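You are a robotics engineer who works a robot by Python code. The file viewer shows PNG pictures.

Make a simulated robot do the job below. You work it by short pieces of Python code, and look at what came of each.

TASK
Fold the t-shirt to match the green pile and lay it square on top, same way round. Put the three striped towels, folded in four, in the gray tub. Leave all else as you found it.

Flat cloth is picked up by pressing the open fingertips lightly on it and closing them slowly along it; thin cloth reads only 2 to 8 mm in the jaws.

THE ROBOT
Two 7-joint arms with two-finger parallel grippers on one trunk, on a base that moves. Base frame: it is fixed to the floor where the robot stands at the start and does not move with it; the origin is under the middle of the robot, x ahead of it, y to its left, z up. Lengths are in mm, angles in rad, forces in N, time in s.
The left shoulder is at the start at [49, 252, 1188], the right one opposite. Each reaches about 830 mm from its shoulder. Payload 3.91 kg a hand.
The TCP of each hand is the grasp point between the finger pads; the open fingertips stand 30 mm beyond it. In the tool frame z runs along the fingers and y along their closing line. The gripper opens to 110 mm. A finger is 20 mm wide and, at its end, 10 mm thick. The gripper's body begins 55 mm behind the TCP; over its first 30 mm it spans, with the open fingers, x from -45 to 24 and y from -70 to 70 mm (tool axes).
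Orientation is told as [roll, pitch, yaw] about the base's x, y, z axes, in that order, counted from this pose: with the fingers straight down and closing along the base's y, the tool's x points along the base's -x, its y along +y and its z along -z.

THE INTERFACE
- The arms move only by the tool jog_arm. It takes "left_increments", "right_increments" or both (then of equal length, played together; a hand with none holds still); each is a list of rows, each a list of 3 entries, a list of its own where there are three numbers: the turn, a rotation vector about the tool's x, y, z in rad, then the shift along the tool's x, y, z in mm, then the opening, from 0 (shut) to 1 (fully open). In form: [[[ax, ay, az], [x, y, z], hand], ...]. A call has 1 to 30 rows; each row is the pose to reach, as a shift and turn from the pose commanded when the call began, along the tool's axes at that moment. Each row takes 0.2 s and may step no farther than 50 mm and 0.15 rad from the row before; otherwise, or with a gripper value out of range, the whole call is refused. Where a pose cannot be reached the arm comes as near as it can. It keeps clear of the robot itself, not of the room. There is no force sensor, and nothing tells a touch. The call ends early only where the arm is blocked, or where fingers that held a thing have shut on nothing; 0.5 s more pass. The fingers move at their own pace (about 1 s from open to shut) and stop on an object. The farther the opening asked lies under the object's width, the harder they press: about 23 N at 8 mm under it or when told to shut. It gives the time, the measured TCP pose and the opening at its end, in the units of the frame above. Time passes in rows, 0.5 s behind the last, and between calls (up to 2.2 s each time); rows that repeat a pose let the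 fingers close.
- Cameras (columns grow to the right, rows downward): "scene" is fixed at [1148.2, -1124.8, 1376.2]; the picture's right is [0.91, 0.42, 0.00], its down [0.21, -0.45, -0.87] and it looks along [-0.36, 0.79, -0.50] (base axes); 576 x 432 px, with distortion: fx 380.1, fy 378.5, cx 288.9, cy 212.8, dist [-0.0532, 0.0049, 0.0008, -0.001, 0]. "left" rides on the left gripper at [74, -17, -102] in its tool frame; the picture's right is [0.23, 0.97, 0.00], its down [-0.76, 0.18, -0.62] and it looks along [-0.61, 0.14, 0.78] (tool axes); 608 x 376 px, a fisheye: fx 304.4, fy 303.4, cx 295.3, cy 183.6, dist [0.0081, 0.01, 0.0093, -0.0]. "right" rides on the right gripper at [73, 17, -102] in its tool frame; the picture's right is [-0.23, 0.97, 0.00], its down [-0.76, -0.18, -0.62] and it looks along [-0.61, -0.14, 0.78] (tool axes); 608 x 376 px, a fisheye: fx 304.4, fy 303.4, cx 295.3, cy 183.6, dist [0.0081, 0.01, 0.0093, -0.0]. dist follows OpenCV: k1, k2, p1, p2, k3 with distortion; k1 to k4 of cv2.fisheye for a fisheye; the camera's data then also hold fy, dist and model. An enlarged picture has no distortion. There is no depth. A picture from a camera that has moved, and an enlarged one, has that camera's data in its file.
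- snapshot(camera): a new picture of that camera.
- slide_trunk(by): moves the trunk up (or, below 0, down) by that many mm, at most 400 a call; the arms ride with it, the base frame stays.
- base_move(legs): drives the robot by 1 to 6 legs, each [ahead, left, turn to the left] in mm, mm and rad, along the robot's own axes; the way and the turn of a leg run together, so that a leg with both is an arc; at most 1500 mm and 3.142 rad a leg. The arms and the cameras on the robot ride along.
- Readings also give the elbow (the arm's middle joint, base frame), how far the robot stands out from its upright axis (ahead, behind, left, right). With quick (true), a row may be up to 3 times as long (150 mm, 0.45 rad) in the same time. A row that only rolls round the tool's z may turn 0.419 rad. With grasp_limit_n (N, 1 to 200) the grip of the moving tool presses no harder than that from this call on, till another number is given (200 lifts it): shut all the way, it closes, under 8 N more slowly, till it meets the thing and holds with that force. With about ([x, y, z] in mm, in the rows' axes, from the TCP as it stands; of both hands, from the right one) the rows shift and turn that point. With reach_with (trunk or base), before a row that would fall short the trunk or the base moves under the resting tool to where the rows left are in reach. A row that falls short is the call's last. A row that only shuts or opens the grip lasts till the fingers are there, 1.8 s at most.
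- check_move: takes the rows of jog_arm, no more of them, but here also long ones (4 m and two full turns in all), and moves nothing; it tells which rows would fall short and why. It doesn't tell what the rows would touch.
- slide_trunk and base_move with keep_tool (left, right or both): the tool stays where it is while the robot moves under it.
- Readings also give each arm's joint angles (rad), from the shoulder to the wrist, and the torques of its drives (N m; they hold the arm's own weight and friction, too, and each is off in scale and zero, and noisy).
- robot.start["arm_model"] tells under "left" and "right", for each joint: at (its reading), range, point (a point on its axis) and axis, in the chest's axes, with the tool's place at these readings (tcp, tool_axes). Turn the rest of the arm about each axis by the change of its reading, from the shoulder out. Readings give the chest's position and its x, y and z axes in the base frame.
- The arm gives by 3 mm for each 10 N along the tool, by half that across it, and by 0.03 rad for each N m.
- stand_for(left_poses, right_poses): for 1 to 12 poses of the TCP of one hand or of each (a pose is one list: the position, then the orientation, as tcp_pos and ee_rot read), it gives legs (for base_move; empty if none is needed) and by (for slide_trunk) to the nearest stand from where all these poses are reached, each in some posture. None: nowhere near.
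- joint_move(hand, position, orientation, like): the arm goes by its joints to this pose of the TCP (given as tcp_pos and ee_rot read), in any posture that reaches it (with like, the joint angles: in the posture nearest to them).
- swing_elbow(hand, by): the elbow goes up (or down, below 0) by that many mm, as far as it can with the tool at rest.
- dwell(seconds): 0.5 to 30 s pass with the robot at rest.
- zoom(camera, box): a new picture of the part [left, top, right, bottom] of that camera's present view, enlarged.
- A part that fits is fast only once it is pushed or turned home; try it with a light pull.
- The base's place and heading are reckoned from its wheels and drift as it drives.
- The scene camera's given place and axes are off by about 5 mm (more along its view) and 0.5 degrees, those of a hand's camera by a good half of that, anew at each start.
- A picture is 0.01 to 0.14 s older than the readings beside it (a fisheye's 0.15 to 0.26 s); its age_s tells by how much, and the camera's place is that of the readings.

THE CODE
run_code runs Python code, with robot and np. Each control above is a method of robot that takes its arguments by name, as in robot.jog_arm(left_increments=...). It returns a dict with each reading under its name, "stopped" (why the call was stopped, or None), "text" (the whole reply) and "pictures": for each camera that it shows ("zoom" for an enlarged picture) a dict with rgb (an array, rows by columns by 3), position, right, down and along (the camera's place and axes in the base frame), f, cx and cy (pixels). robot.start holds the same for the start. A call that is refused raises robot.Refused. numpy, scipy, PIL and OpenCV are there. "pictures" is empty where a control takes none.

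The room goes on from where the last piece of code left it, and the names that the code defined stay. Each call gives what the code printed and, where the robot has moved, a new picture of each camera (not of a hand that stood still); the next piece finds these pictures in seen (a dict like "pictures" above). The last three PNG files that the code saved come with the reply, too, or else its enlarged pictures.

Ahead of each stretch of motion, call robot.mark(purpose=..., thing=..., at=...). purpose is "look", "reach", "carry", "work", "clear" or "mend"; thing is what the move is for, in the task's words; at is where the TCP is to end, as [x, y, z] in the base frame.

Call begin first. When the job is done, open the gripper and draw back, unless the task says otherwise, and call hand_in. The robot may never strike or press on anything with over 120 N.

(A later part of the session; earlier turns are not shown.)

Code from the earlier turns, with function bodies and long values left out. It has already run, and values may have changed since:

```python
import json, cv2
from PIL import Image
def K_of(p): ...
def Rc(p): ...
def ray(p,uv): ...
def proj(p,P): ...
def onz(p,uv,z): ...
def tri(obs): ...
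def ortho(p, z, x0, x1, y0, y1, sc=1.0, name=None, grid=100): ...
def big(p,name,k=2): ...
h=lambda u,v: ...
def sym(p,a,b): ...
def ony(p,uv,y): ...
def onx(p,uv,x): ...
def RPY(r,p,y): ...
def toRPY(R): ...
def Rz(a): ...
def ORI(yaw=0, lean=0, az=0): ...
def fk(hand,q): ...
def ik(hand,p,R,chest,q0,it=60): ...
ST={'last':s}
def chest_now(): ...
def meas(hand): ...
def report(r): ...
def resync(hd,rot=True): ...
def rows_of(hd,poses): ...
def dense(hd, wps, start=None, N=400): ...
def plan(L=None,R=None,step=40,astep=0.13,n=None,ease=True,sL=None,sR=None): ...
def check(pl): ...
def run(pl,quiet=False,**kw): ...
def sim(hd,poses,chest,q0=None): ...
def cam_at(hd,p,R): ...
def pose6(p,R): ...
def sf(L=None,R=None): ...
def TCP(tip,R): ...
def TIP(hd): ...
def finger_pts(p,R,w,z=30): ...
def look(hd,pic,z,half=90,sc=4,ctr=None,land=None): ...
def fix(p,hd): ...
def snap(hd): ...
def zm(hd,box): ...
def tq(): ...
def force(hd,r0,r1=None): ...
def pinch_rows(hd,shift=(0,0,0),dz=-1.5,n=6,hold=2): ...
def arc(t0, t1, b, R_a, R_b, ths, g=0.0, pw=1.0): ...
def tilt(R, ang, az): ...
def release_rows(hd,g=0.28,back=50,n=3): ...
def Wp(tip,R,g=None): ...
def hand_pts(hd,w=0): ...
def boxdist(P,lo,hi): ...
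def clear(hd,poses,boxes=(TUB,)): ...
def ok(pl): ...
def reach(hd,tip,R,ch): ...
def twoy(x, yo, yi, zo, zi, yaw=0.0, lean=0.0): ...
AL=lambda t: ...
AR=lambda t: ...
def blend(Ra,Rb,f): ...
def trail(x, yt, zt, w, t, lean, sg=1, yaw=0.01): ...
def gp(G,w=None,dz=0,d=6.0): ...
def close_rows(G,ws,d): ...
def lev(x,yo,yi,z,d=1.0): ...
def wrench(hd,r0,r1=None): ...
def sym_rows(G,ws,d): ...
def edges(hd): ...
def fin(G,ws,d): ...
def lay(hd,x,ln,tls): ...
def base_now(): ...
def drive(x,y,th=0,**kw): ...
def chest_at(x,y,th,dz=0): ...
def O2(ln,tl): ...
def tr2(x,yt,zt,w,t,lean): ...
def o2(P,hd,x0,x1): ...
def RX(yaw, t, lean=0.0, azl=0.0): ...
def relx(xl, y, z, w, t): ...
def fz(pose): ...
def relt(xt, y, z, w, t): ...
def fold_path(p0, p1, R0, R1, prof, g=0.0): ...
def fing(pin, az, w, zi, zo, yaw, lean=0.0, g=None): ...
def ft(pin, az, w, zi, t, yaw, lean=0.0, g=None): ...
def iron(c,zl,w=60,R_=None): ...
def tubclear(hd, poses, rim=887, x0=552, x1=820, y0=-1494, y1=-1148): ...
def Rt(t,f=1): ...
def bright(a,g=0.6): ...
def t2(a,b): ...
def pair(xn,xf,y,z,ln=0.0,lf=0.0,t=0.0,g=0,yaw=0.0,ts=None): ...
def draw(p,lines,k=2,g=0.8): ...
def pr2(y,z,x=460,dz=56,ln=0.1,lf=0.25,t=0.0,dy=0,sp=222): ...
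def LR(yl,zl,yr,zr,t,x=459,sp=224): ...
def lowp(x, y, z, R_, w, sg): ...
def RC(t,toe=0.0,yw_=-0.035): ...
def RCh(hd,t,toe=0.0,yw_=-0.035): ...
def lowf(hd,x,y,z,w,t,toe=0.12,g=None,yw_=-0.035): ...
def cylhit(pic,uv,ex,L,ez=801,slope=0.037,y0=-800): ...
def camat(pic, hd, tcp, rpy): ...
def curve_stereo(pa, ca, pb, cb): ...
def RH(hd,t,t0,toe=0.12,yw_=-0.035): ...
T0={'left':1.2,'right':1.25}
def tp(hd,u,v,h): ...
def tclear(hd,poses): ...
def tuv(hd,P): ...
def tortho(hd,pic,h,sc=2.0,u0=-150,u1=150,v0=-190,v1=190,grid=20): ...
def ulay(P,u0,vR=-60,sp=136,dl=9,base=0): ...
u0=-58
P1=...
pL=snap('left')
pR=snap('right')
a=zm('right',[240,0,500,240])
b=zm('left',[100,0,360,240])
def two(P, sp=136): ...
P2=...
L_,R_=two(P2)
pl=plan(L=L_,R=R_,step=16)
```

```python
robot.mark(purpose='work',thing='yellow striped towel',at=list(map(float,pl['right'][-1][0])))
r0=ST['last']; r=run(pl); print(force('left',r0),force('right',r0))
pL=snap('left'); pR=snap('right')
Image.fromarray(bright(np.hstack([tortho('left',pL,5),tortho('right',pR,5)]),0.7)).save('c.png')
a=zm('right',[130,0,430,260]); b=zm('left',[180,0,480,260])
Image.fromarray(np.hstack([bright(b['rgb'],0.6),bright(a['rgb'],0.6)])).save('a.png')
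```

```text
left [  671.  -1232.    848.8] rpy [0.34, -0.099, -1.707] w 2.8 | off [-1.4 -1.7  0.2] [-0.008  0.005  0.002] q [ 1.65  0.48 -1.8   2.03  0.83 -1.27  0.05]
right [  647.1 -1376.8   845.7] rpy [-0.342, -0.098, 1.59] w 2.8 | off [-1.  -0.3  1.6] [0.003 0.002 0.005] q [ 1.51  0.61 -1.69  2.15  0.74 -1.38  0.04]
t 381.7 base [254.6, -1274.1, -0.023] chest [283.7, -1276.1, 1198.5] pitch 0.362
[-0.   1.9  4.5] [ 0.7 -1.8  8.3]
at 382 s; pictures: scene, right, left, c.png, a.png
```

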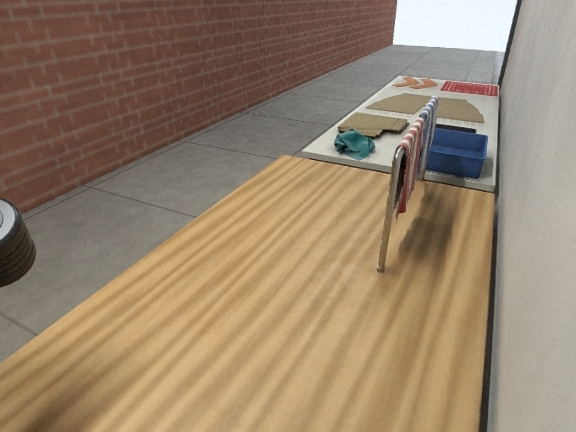

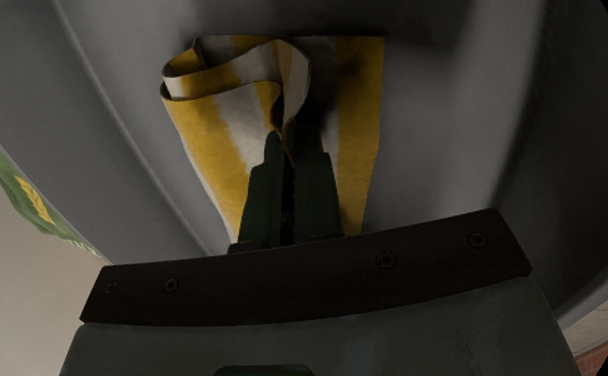

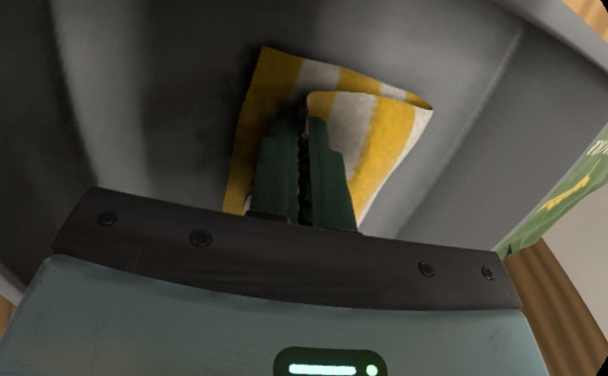

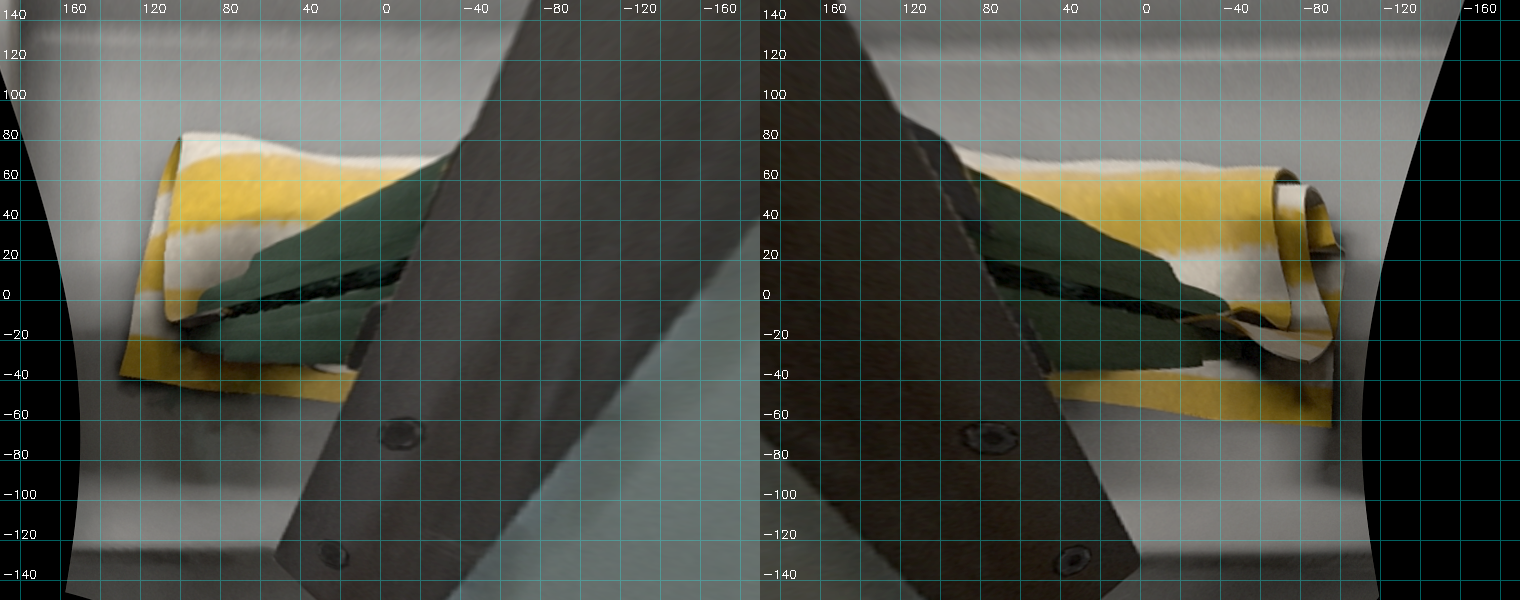

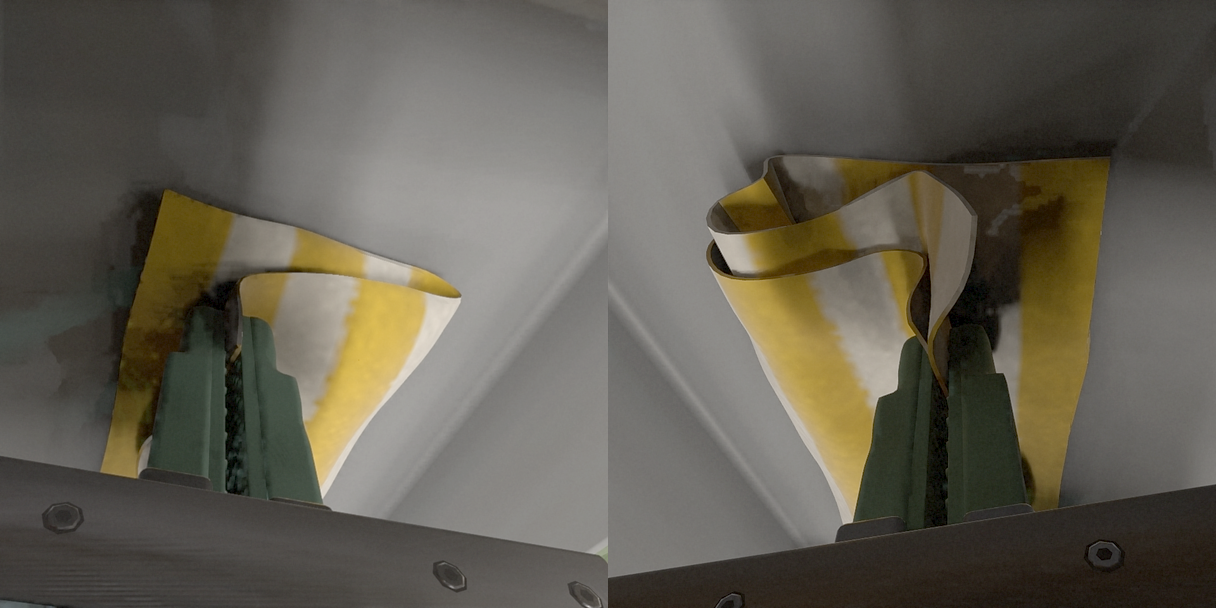

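```python
def farp(hd,u,v,h,w,t,g=None):
    # the far finger's inner tip edge at (u,v,h)
    R_=RH(hd,t,T0[hd],yw_=-0.06); ax=R_[:,1]*np.sign(R_[0,1])
    return (TCP(tp(hd,u,v,h)-ax*w/2,R_),R_,w/110 if g is None else g)
S=[(0,20,14,0.28),(0,23,34,0.15),(-2,21,52,0.03),(-6,20,58,0.0)]
L_=[farp('left',-14+du,92,h+1,w,t) for du,h,w,t in S]; R_=[farp('right',-18+du,-44,h,w,t) for du,h,w,t in S]
print(tclear('left',L_),tclear('right',R_)); pl={'left':L_,'right':R_}; ok(pl)
robot.mark(purpose='clear',thing='yellow striped towel',at=list(map(float,pl['right'][-1][0])))
r=run(pl); print(force('left',r0),force('right',r0))
a=zm('right',[130,0,430,260]); b=zm('left',[180,0,480,260])
Image.fromarray(np.hstack([bright(b['rgb'],0.6),bright(a['rgb'],0.6)])).save('a.png')
```

```text
[21. 25. 27. 25.] [17. 21. 24. 22.]
every row is in reach
left [  646.8 -1229.    856.3] rpy [0.003, -0.119, -1.67] w 58.3 | off [-1.6 -1.4  1.1] [-0.007  0.     0.005] q [ 1.68  0.47 -1.74  1.94  1.26 -1.27 -0.14]
right [  623.3 -1375.9   852.4] rpy [0.0, -0.11, 1.551] w 58.3 | off [-0.8  0.2  0.7] [-0.004  0.002  0.002] q [ 1.53  0.6  -1.61  2.06  1.16 -1.39 -0.1 ]
t 383.0 base [254.6, -1274.1, -0.023] chest [283.6, -1276.2, 1198.6] pitch 0.362
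[0.9 1.3 5.8] [ 1.5 -1.4  6.3]
at 383 s; pictures: scene, right, left, a.png
```

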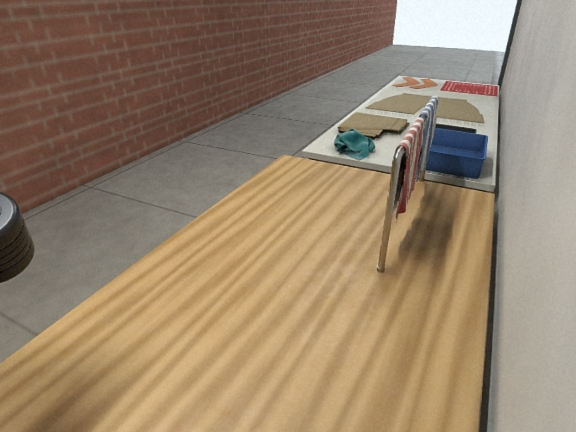

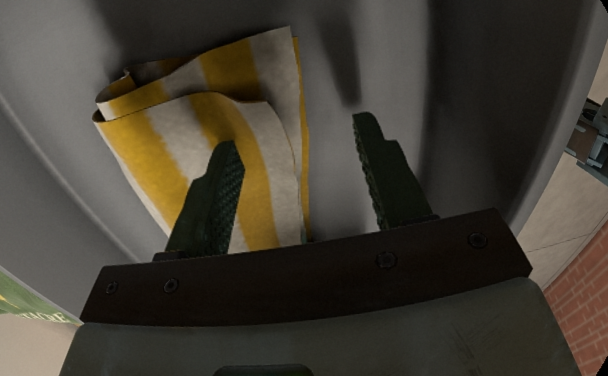

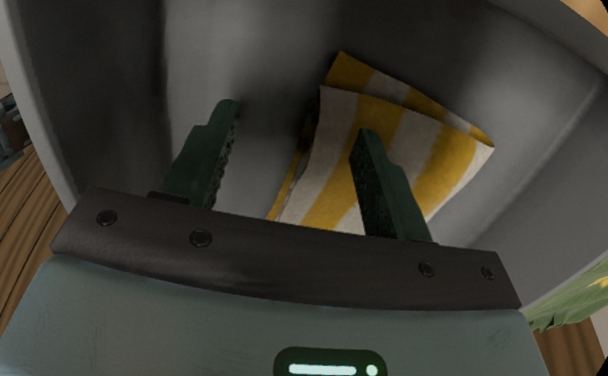

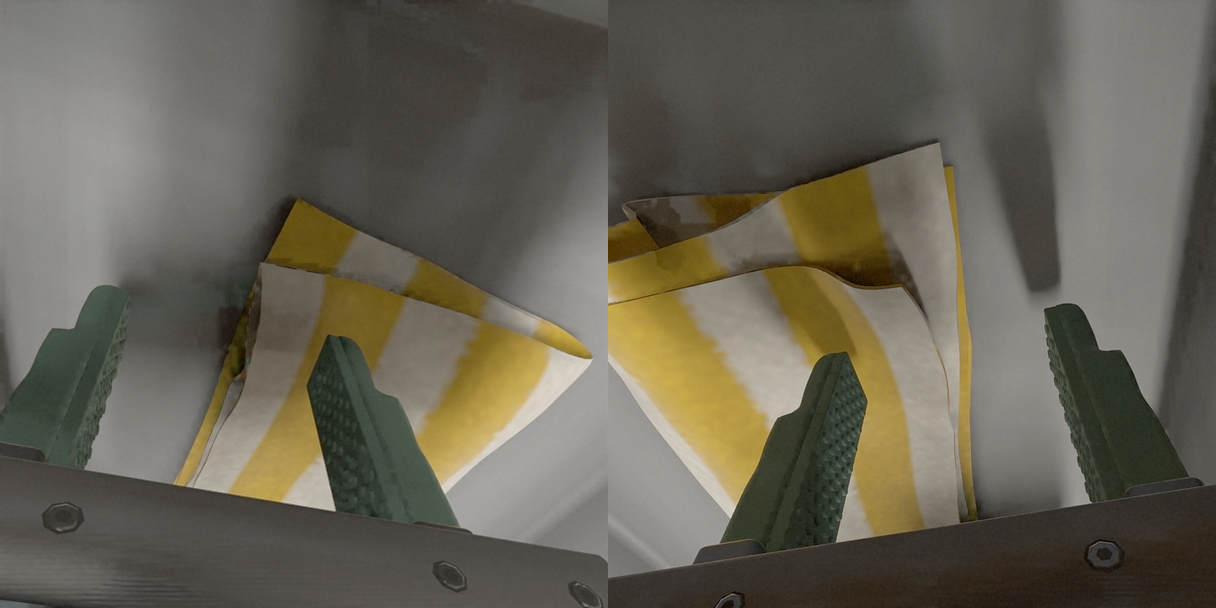

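```python
b=base_now(); print(b)
def rel(b,a,l,z): return np.array([b[0],b[1],0])+Rz(b[2])@np.array([a,l,z])
L_=[farp('left',-15,95,110,58,0.05),farp('left',10,110,215,56,0.15)]; R_=[farp('right',-19,-44,110,58,0.05),farp('right',5,-48,215,56,0.15)]
pl=plan(L=L_,R=R_,step=45); ok(pl)
robot.mark(purpose='clear',thing='yellow striped towel',at=list(map(float,pl['right'][-1][0])))
r=run(pl)
pL=snap('left'); pR=snap('right')
Image.fromarray(bright(np.hstack([tortho('left',pL,8),tortho('right',pR,8)]),0.8)).save('c.png')
pz=zm('scene',[340,70,500,290]); Image.fromarray(pz['rgb']).resize((1152,864),Image.BICUBIC).save('b.png')
```

```text
[ 2.53207973e+02 -1.27550381e+03 -2.29028667e-02]
every row is in reach
left [  675.7 -1212.1  1045.2] rpy [0.152, -0.11, -1.689] w 55.2 | off [-0.7 -0.7  0.5] [-0.006  0.002  0.002] q [ 2.    0.55 -1.51  2.06  1.53 -1.5  -0.14]
right [  649.1 -1381.4  1042.6] rpy [-0.153, -0.103, 1.567] w 55.2 | off [-0.5  0.4  0.4] [-0.004 -0.     0.002] q [ 1.86  0.61 -1.37  2.18  1.46 -1.63 -0.03]
t 384.7 base [254.6, -1274.1, -0.023] chest [283.6, -1276.0, 1198.8] pitch 0.361
at 385 s; pictures: scene, right, left, c.png, b.png
```

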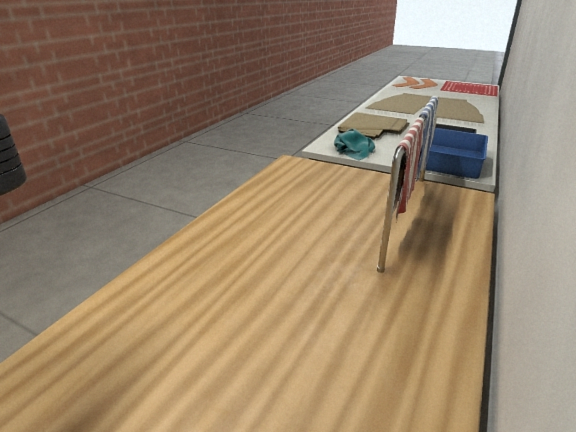

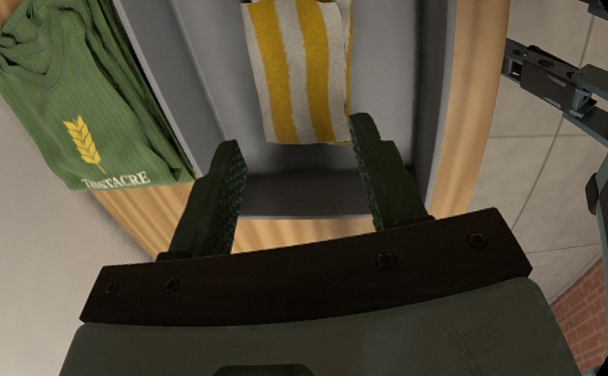

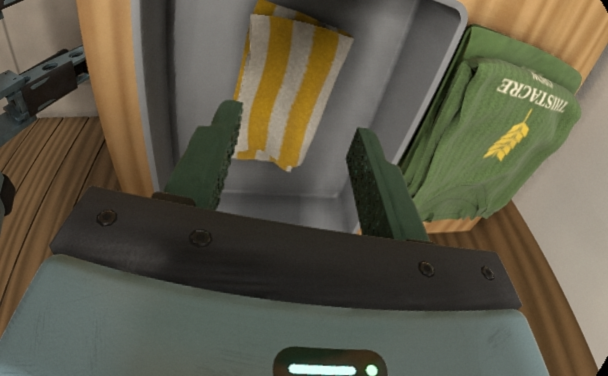

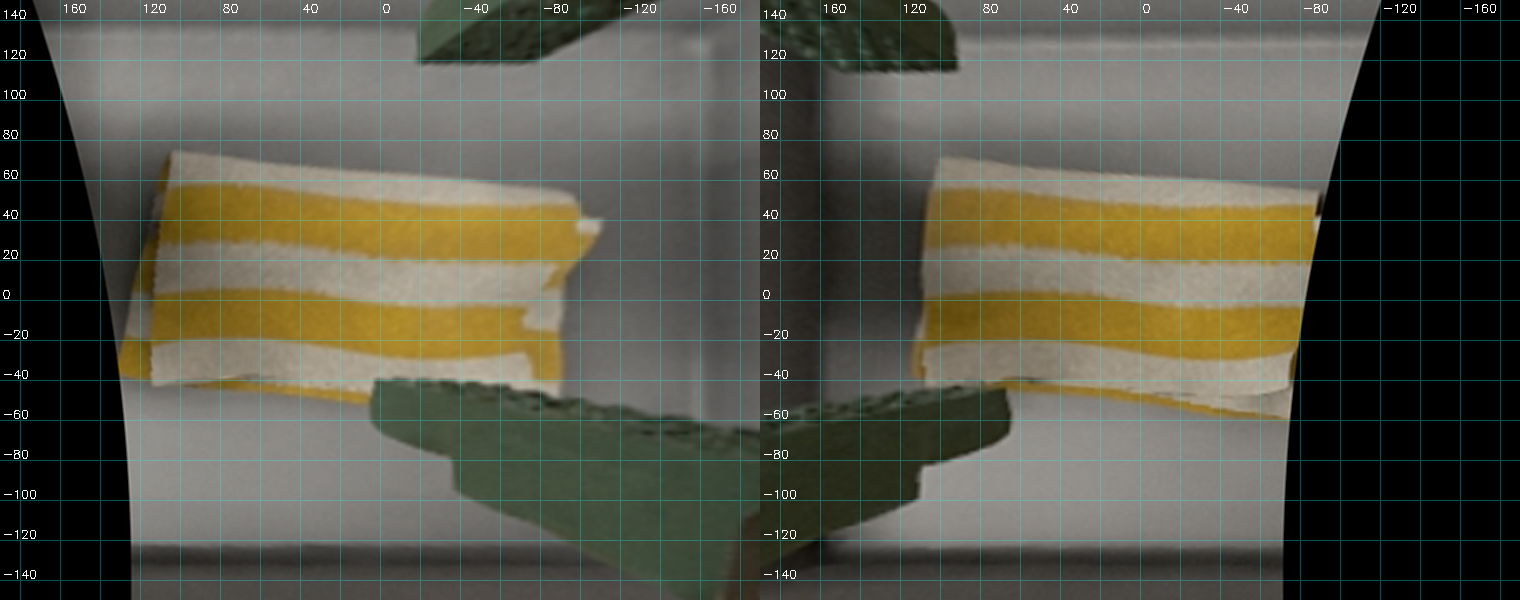

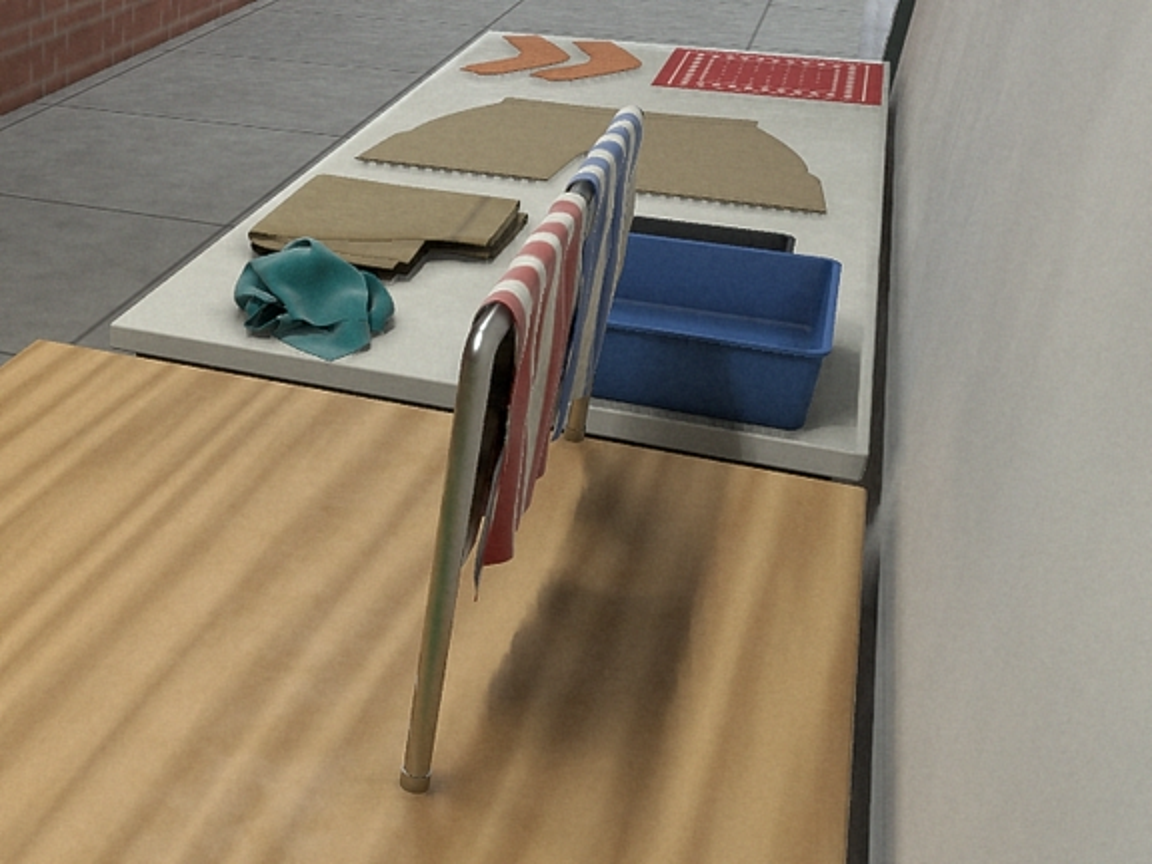

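```python
robot.mark(purpose='reach',thing='red striped towel',at=[725,-325,1043])
r=drive(335,-220,-0.035)
pL=snap('left'); pR=snap('right'); pS=snap('scene')
print(TIP('left'),TIP('right'))
```

```text
left [ 753.8 -176.1 1045. ] rpy [0.152, -0.11, -1.688] w 55.2 | off [0. 0. 0.] [-0.006  0.002  0.002] q [ 2.    0.55 -1.51  2.06  1.52 -1.5  -0.14]
right [ 727.  -345.9 1042.5] rpy [-0.15, -0.107, 1.567] w 55.2 | off [0. 0. 0.] [0.    0.003 0.002] q [ 1.86  0.61 -1.36  2.18  1.47 -1.63 -0.04]
t 394.2 base [333.2, -236.2, -0.021] chest [361.5, -240.3, 1198.8] pitch 0.361
base [ 3.31108e+02 -2.39610e+02 -2.30000e-02]
[ 757.93062844 -179.86421905 1015.52511979] [ 731.49513803 -342.74914008 1013.00651232]
at 394 s; pictures: scene, right, left
```

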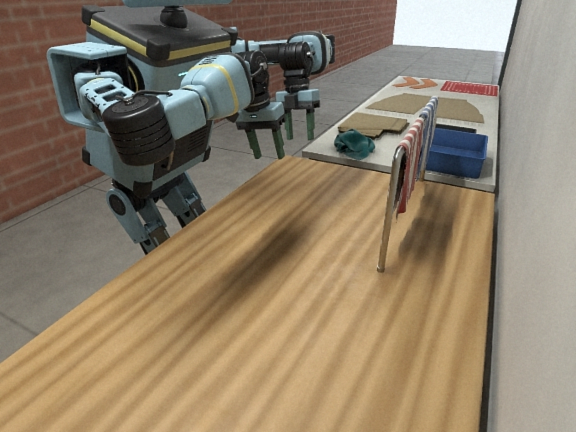

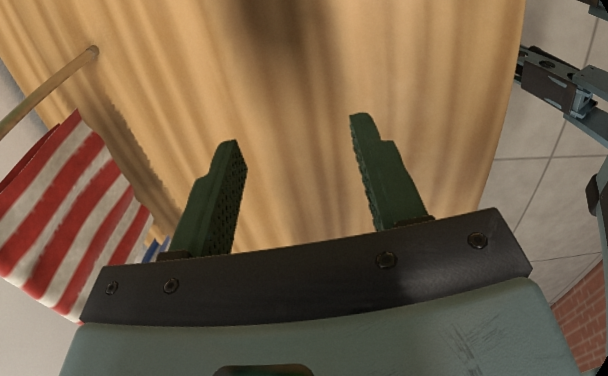

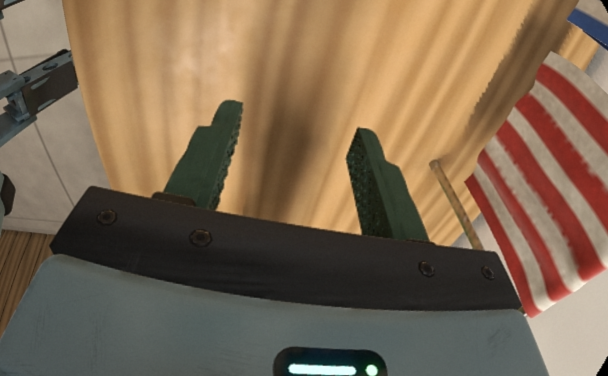

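```python
print(onz(pR,np.array([95,50.]),800),onz(pL,np.array([435,162.]),801),onz(pS,np.array([380.5,270.]),802))
def vortho(p,x,y0,y1,z0,z1,sc=2.0,grid=20,slope=0.0):
    Z,Y=np.meshgrid(np.arange(z1,z0,-1/sc),np.arange(y1,y0,-1/sc),indexing='ij')
    uv=np.nan_to_num(proj(p,np.c_[x+slope*(Y.ravel()-(y0+y1)/2),Y.ravel(),Z.ravel()]).reshape(Y.shape+(2,)),nan=-10).astype(np.float32)
    im=cv2.remap(p['rgb'],uv[...,0],uv[...,1],cv2.INTER_CUBIC); ov=im.copy()
    zs=range(int(np.ceil(z0/grid))*grid,int(z1),grid); ys=range(int(np.ceil(y0/grid))*grid,int(y1),grid)
    for z in zs: cv2.line(ov,(0,int((z1-z)*sc)),(im.shape[1],int((z1-z)*sc)),(0,255,255),1)
    for y in ys: cv2.line(ov,(int((y1-y)*sc),0),(int((y1-y)*sc),im.shape[0]),(0,255,255),1)
    im=cv2.addWeighted(ov,0.25,im,0.75,0)
    for z in zs: cv2.putText(im,str(z),(2,int((z1-z)*sc)-2),0,0.4,(255,255,255),1)
    for y in ys[::2]: cv2.putText(im,str(y),(int((y1-y)*sc)+2,12),0,0.4,(255,255,255),1)
    return im
fr=onz(pR,np.array([95,50.]),800)[0]; fl=onz(pL,np.array([435,162.]),801)[0]
Image.fromarray(np.hstack([vortho(pL,fl[0]-4,-420,-60,780,1140),vortho(pR,fr[0]-4,-420,-60,780,1140)])).save('a.png')
```

```text
[[1032.64775143 -399.95775183  800.        ]] [[1059.51833827 -387.38570303  801.        ]] [[1047.86682303 -381.31020708  802.        ]]
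at 394 s; pictures: a.png
```

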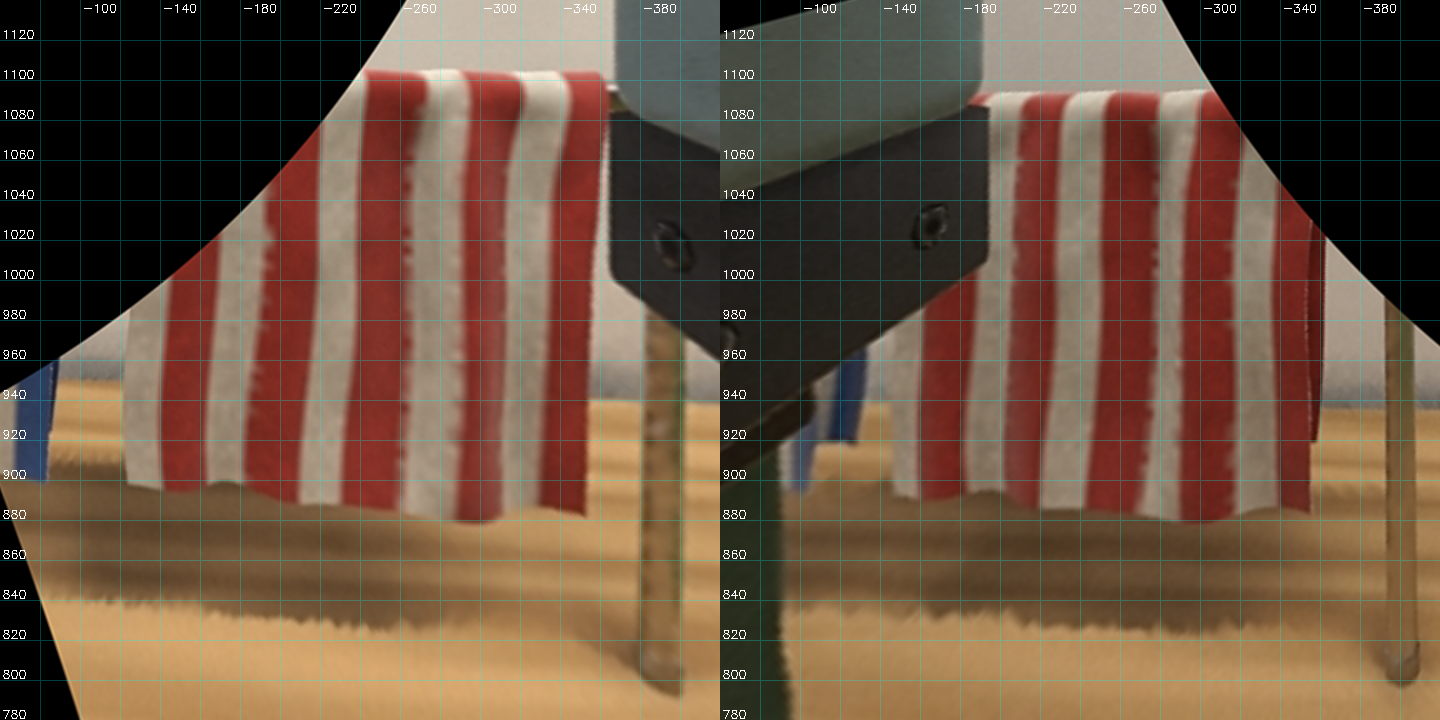

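```python
def barp(hd,x,y,z,t,d,w,g=None,yw_=-0.035):
    # fingertips' middle d mm short of the bar's axis (x,y,z)
    R_=RCh(hd,t,0.0,yw_); return Wp(np.array([x,y,z])-d*R_[:,2],R_,w/110 if g is None else g)
ch=chest_now()
for hd,x,y in(('left',1060,-155),('right',1035,-340)):
    for t in(0.2,0.4,0.6,0.8,1.0):
        for dx in(0,60,120):
            pl=plan(**{hd[0].upper():[barp(hd,x-dx,y,1092,t,70,50),barp(hd,x-dx,y,1092,t,-5,50)]})
            print(hd,t,dx,sim(hd,pl[hd],ch)[:2],end=' | ')
        print()
```

```text
left 0.2 0 (np.float64(29.2), np.float64(0.07)) | left 0.2 60 (np.float64(0.5), np.float64(0.31)) | left 0.2 120 (np.float64(0.5), np.float64(0.29)) | 
left 0.4 0 (np.float64(0.4), np.float64(0.4)) | left 0.4 60 (np.float64(0.4), np.float64(0.38)) | left 0.4 120 (np.float64(0.4), np.float64(0.36)) | 
left 0.6 0 (np.float64(0.5), np.float64(0.43)) | left 0.6 60 (np.float64(0.4), np.float64(0.42)) | left 0.6 120 (np.float64(0.5), np.float64(0.41)) | 
left 0.8 0 (np.float64(0.7), np.float64(0.46)) | left 0.8 60 (np.float64(0.7), np.float64(0.46)) | left 0.8 120 (np.float64(0.6), np.float64(0.45)) | 
left 1.0 0 (np.float64(0.8), np.float64(0.47)) | left 1.0 60 (np.float64(0.7), np.float64(0.45)) | left 1.0 120 (np.float64(0.8), np.float64(0.33)) | 
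right 0.2 0 (np.float64(9.1), np.float64(0.15)) | right 0.2 60 (np.float64(0.5), np.float64(0.23)) | right 0.2 120 (np.float64(0.5), np.float64(0.2)) | 
right 0.4 0 (np.float64(0.4), np.float64(0.29)) | right 0.4 60 (np.float64(0.4), np.float64(0.27)) | right 0.4 120 (np.float64(0.5), np.float64(0.25)) | 
right 0.6 0 (np.float64(0.5), np.float64(0.31)) | right 0.6 60 (np.float64(0.5), np.float64(0.3)) | right 0.6 120 (np.float64(0.5), np.float64(0.28)) | 
right 0.8 0 (np.float64(0.7), np.float64(0.33)) | right 0.8 60 (np.float64(0.7), np.float64(0.32)) | right 0.8 120 (np.float64(0.7), np.float64(0.29)) | 
right 1.0 0 (np.float64(0.8), np.float64(0.35)) | right 1.0 60 (np.float64(0.8), np.float64(0.33)) | right 1.0 120 (np.float64(0.8), np.float64(0.29)) |
at 394 s; pictures: none, as the robot has not moved
```

```python
L_=[Wp([905,-165,1135],RCh('left',0.35),0.47),barp('left',1058,-156,1095,0.45,62,50)]
R_=[Wp([880,-342,1110],RCh('right',0.65),0.47),barp('right',1035,-340,1090,0.95,62,50)]
pl=plan(L=L_,R=R_,step=45); ok(pl); print(len(pl['left']))
robot.mark(purpose='reach',thing='red striped towel',at=list(map(float,pl['right'][-1][0])))
r=run(pl)
pL1=snap('left'); pR1=snap('right')
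Image.fromarray(np.hstack([pL1['rgb'],pR1['rgb']])).resize((1824,564),Image.BICUBIC).save('a.png')
pz=zm('scene',[330,70,490,230]); Image.fromarray(pz['rgb']).resize((1152,864),Image.BICUBIC).save('b.png')
```

```text
every row is in reach
8
left [1018.7 -152.8 1177.4] rpy [0.452, -0.007, -1.604] w 49.3 | off [ 0.7  1.8 -0.4] [-0.007 -0.002  0.002] q [ 2.18  0.21 -1.5   0.97  1.4  -1.47 -0.82]
right [ 960.4 -336.3 1142.6] rpy [-0.946, 0.003, 1.536] w 49.3 | off [ 0.2  1.1 -0.9] [-0.003  0.004  0.   ] q [ 2.03  0.44 -1.5   1.71  0.76 -1.41 -0.24]
t 396.8 base [333.2, -236.1, -0.021] chest [361.8, -239.8, 1197.6] pitch 0.364
at 397 s; pictures: scene, right, left, a.png, b.png
```

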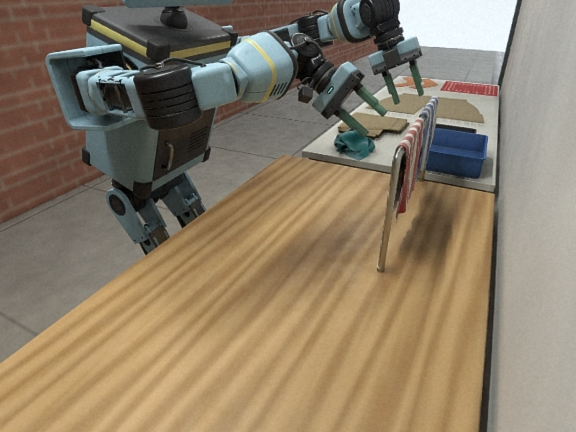

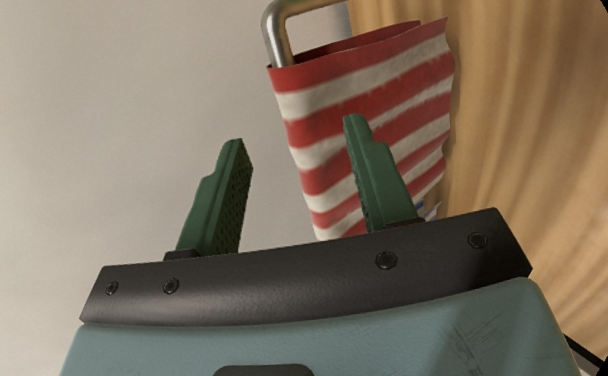

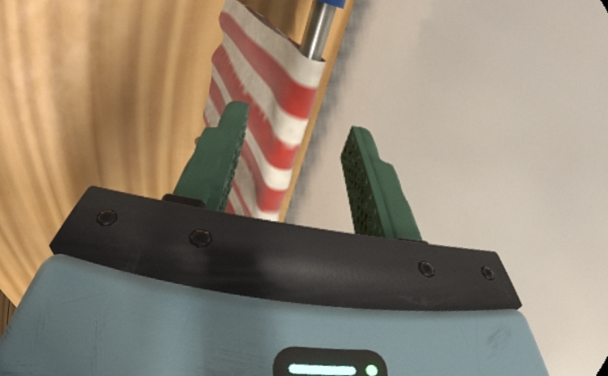

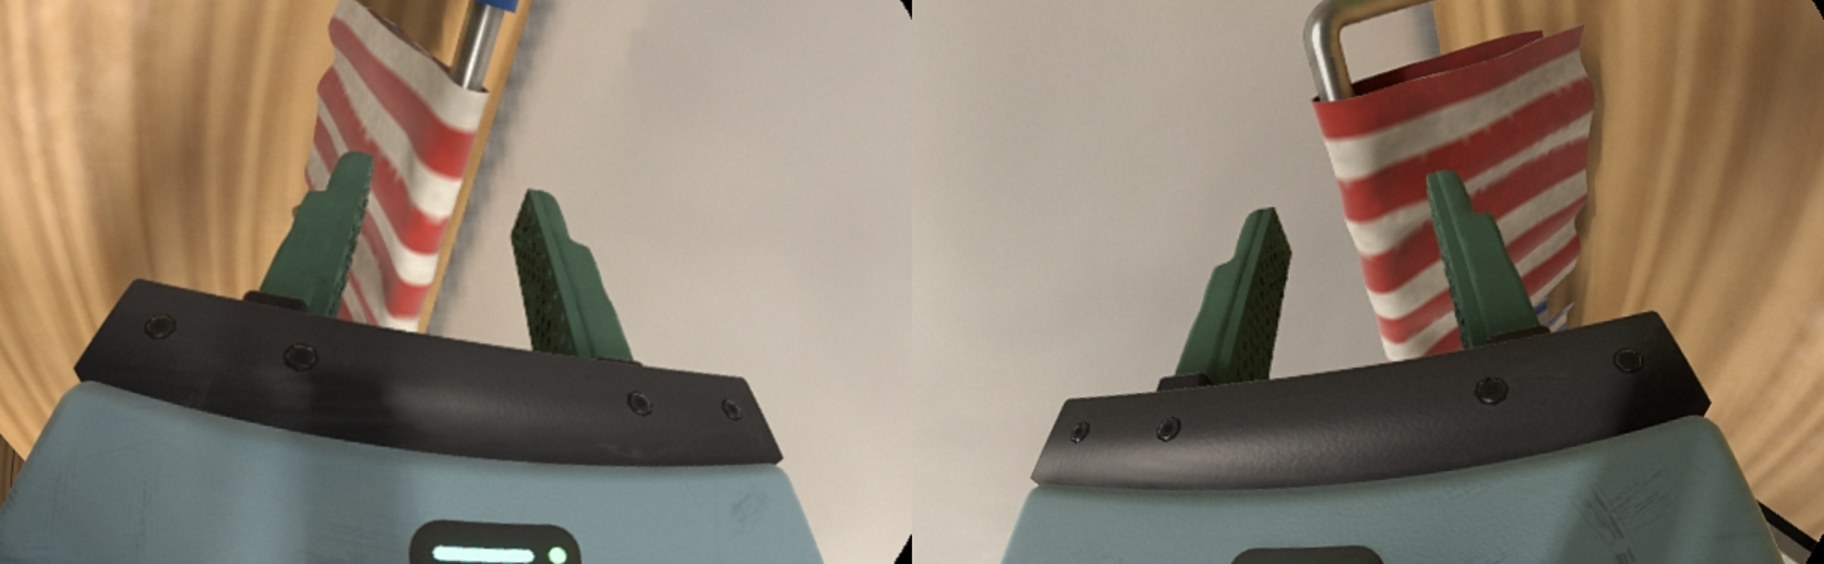

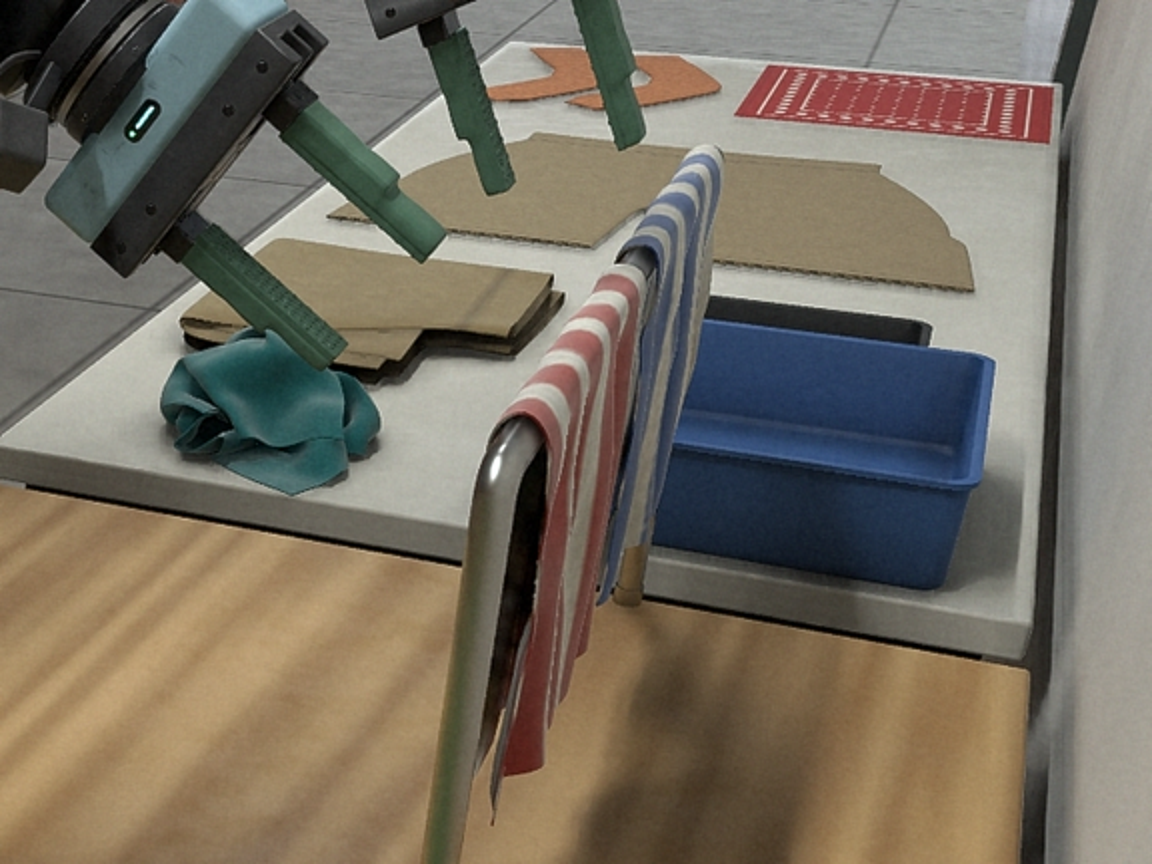

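```python
S2=lambda u,v: np.array([u/2,v/2*pz['rgb'].shape[0]/432])
print(pz['rgb'].shape)
def drawf(pic,hd,off,sc=2):
    P,Rm=meas(hd); f=finger_pts(P,Rm,ST['last'][hd+'_gripper_width']); return [proj(pic,a+off)*sc for a in f]
im=cv2.resize(pz['rgb'],None,fx=2,fy=2,interpolation=cv2.INTER_CUBIC)
for hd,off in(('right',[15,18,0]),('left',[-5,8,0])):
    for a in drawf(pz,hd,np.array(off)): cv2.polylines(im,[np.int32(a)],True,(255,255,0),1)
Image.fromarray(im).save('b.png')
zr=zm('right',[230,0,470,130]); zl=zm('left',[180,0,380,130])
Image.fromarray(np.hstack([zl['rgb'],zr['rgb']])).resize((1824,912),Image.BICUBIC).save('a.png'); print(zr['rgb'].shape)
```

```text
(435, 576, 3)
(608, 608, 3)
at 397 s; pictures: b.png, a.png
```

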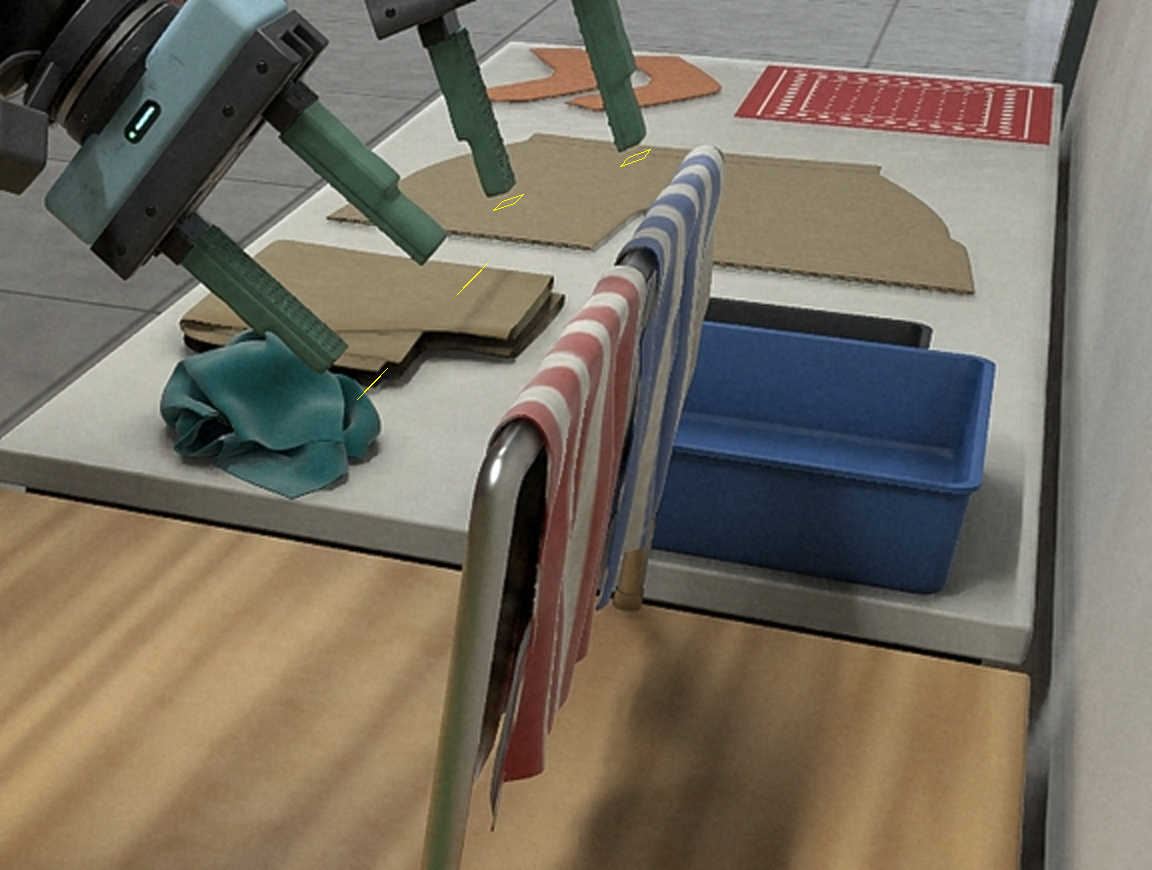

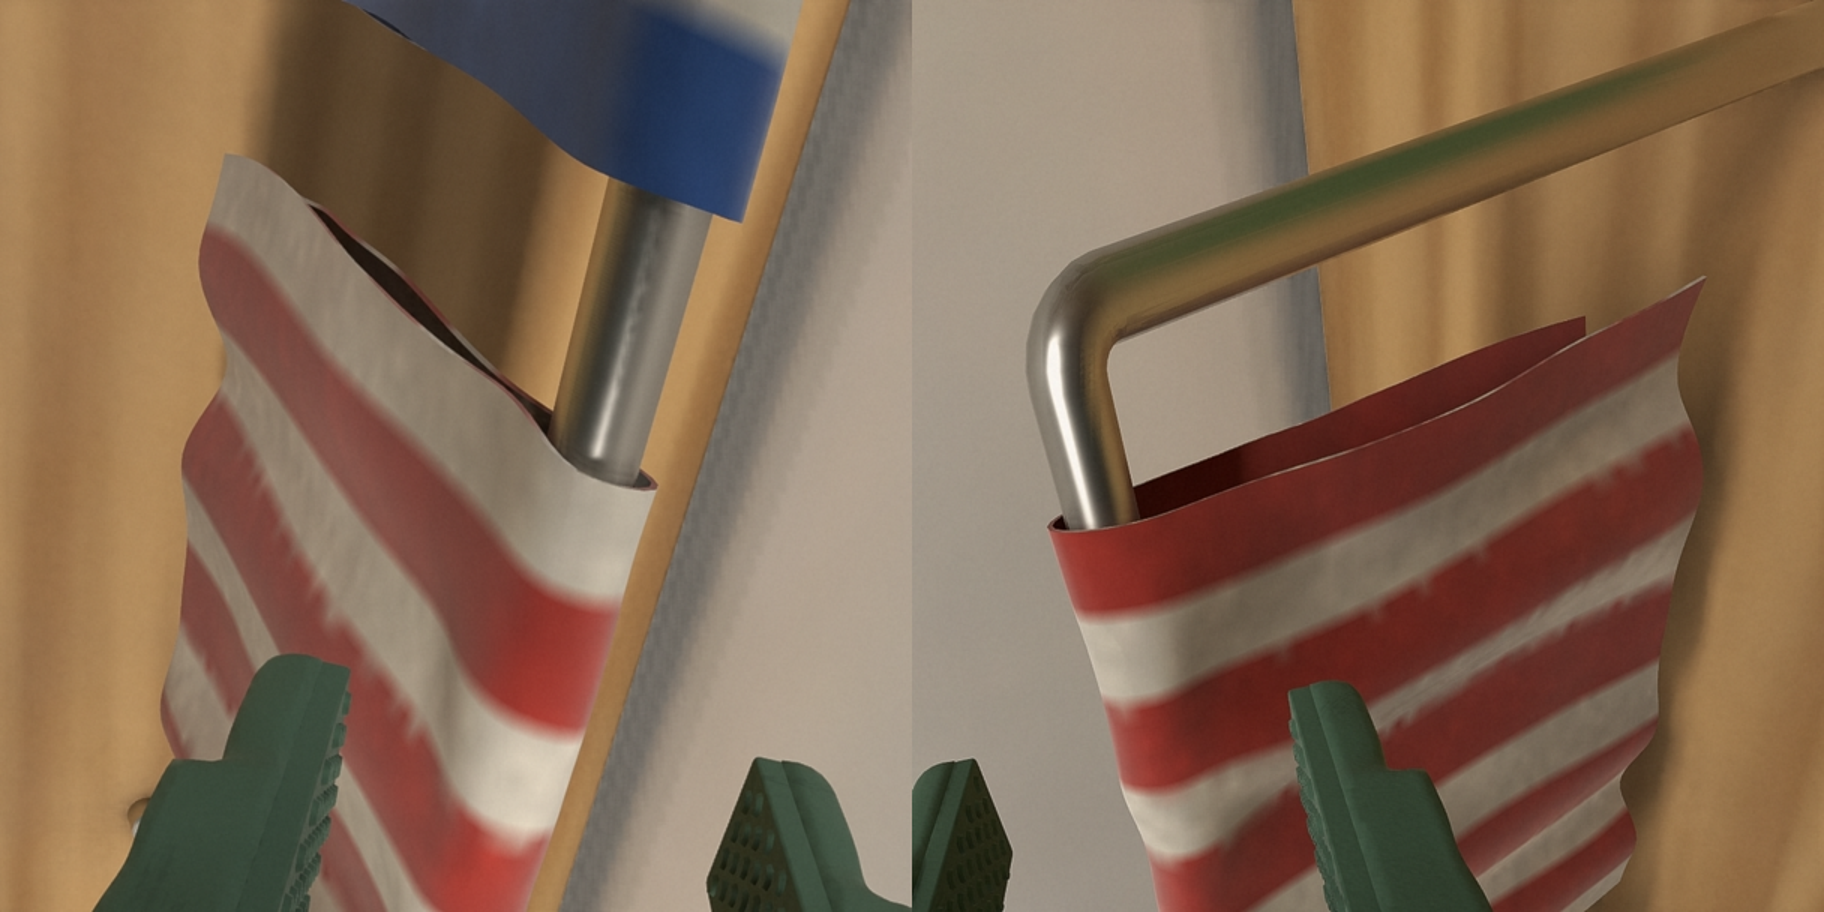

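```python
from scipy.optimize import least_squares
def fitbar(hd,pzs,tips_px,bar_px,ph,bar_h,xs):
    P,Rm=meas(hd); f=finger_pts(P,Rm,ST['last'][hd+'_gripper_width']); c=f.mean(1); c=c[np.argsort(c[:,0])]
    def res(v):
        o,B=v[:3],v[3:]
        return np.r_[(proj(pzs,c+o)-tips_px).ravel(),(proj(pzs,B+o)[0]-bar_px),(proj(ph,B)[0]-bar_h)*0.5,(B+o)[0]-xs]
    s=least_squares(res,np.r_[0,0,0,c.mean(0)+62*Rm[:,2]]); return s.x[:3].round(1),s.x[3:].round(1),s.fun.round(1)
oR,BR,e=fitbar('right',pz,np.array([[332,356],[430,247]])/2,np.array([521,443])/2,zr,np.array([125,343.]),1049); print(oR,BR,e,BR+oR)
oL,BL,e=fitbar('left',pz,np.array([[499,187],[631,142]])/2,np.array([627,286])/2,zl,np.array([398,307.]),1055); print(oL,BL,e,BL+oL)
print('bar dia',72/1.5/zr['f']*np.dot(BR-zr['position'],zr['along']),92/1.5/zl['f']*np.dot(BL-zl['position'],zl['along']),44/2/pz['f']*np.dot(BR+oR-pz['position'],pz['along']))
# hem corners
print('R front',tri([(zr,np.array([1704-912,278])/1.5),(pR,np.array([78,109.]))]))
print('R back',onx(zr,np.array([1585-912,317])/1.5,BR[0]+5),onx(zr,np.array([1585-912,317])/1.5,BR[0]))
print('L front',tri([(zl,np.array([224,155])/1.5),(pL,np.array([551,51.]))]))
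print('L back',onx(zl,np.array([303,200])/1.5,BL[0]+5),onx(zl,np.array([303,200])/1.5,BL[0]))
print('scene back R',onx(pz,np.array([505,780])/2,1052),'scene front R',onx(pz,np.array([493,830])/2,1045))
```

```text
[-1.4 10.2 12.7] [1050.3 -361.  1083.2] [ 0.1 -1.   0.4  0.2 -0.5  0.8 -0.7  0.5 -0. ] [1048.9 -350.8 1095.9]
[-10.   14.2   5.3] [1066.  -131.6 1092.2] [ 1.5 -0.1 -1.4  0.  -0.9 -0.2 -0.  -0.   1. ] [1056.  -117.4 1097.5]
bar dia 15.66379890486803 14.926056587323158 17.17869277755671
R front (array([1036.5, -353.1,  877.5]), [array([0.2, 6.9]), array([-1.1, -1.6])])
R back [[1055.3        -354.41582764  905.1860467 ]] [[1050.3        -355.88516931  912.64417057]]
L front (array([1054.3, -123.1,  900.5]), [array([0.1, 1.5]), array([ 0.2, -0.4])])
L back [[1071.         -127.45335628  915.34317402]] [[1066.         -125.26466019  931.0254929 ]]
scene back R [[1052.         -237.2628959   885.45731658]] scene front R [[1045.         -189.17779375  828.32885983]]
at 397 s; pictures: none, as the robot has not moved
```

```python
BRp=(1051,-339,1083.5); BLp=(1065,-154,1093); tR=1.1; tL=0.75
r0=ST['last']
pl=plan(L=[barp('left',*BLp,tL,30,44),barp('left',*BLp,tL,-4,40)],R=[barp('right',*BRp,tR,30,44),barp('right',*BRp,tR,-4,40)],step=22); ok(pl); print(len(pl['left']))
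robot.mark(purpose='reach',thing='red striped towel',at=list(map(float,pl['right'][-1][0])))
r=run(pl); print(force('left',r0),force('right',r0))
pz=zm('scene',[350,90,470,200]); Image.fromarray(pz['rgb']).resize((1152,870),Image.BICUBIC).save('b.png')
zr=zm('right',[190,20,420,250]); zl=zm('left',[190,20,420,250])
Image.fromarray(np.hstack([zl['rgb'],zr['rgb']])).save('a.png')
```

```text
every row is in reach
5
left [1047.3 -152.1 1111.8] rpy [0.749, -0.004, -1.6] w 41.2 | off [ 0.   1.3 -0.2] [-0.004  0.001  0.006] q [ 2.07  0.32 -1.61  1.22  1.08 -1.16 -0.56]
right [1026.7 -336.4 1094.5] rpy [-1.094, 0.005, 1.536] w 39.7 | off [-1.1  1.8 -0.8] [-0.005  0.006  0.   ] q [ 1.91  0.37 -1.58  1.49  0.5  -1.18 -0.2 ]
t 398.3 base [333.2, -236.1, -0.021] chest [361.1, -239.8, 1199.0] pitch 0.36
[-1.6  0.2 -0.2] [ 0.1 -0.1 -0.9]
at 399 s; pictures: scene, right, left, b.png, a.png
```

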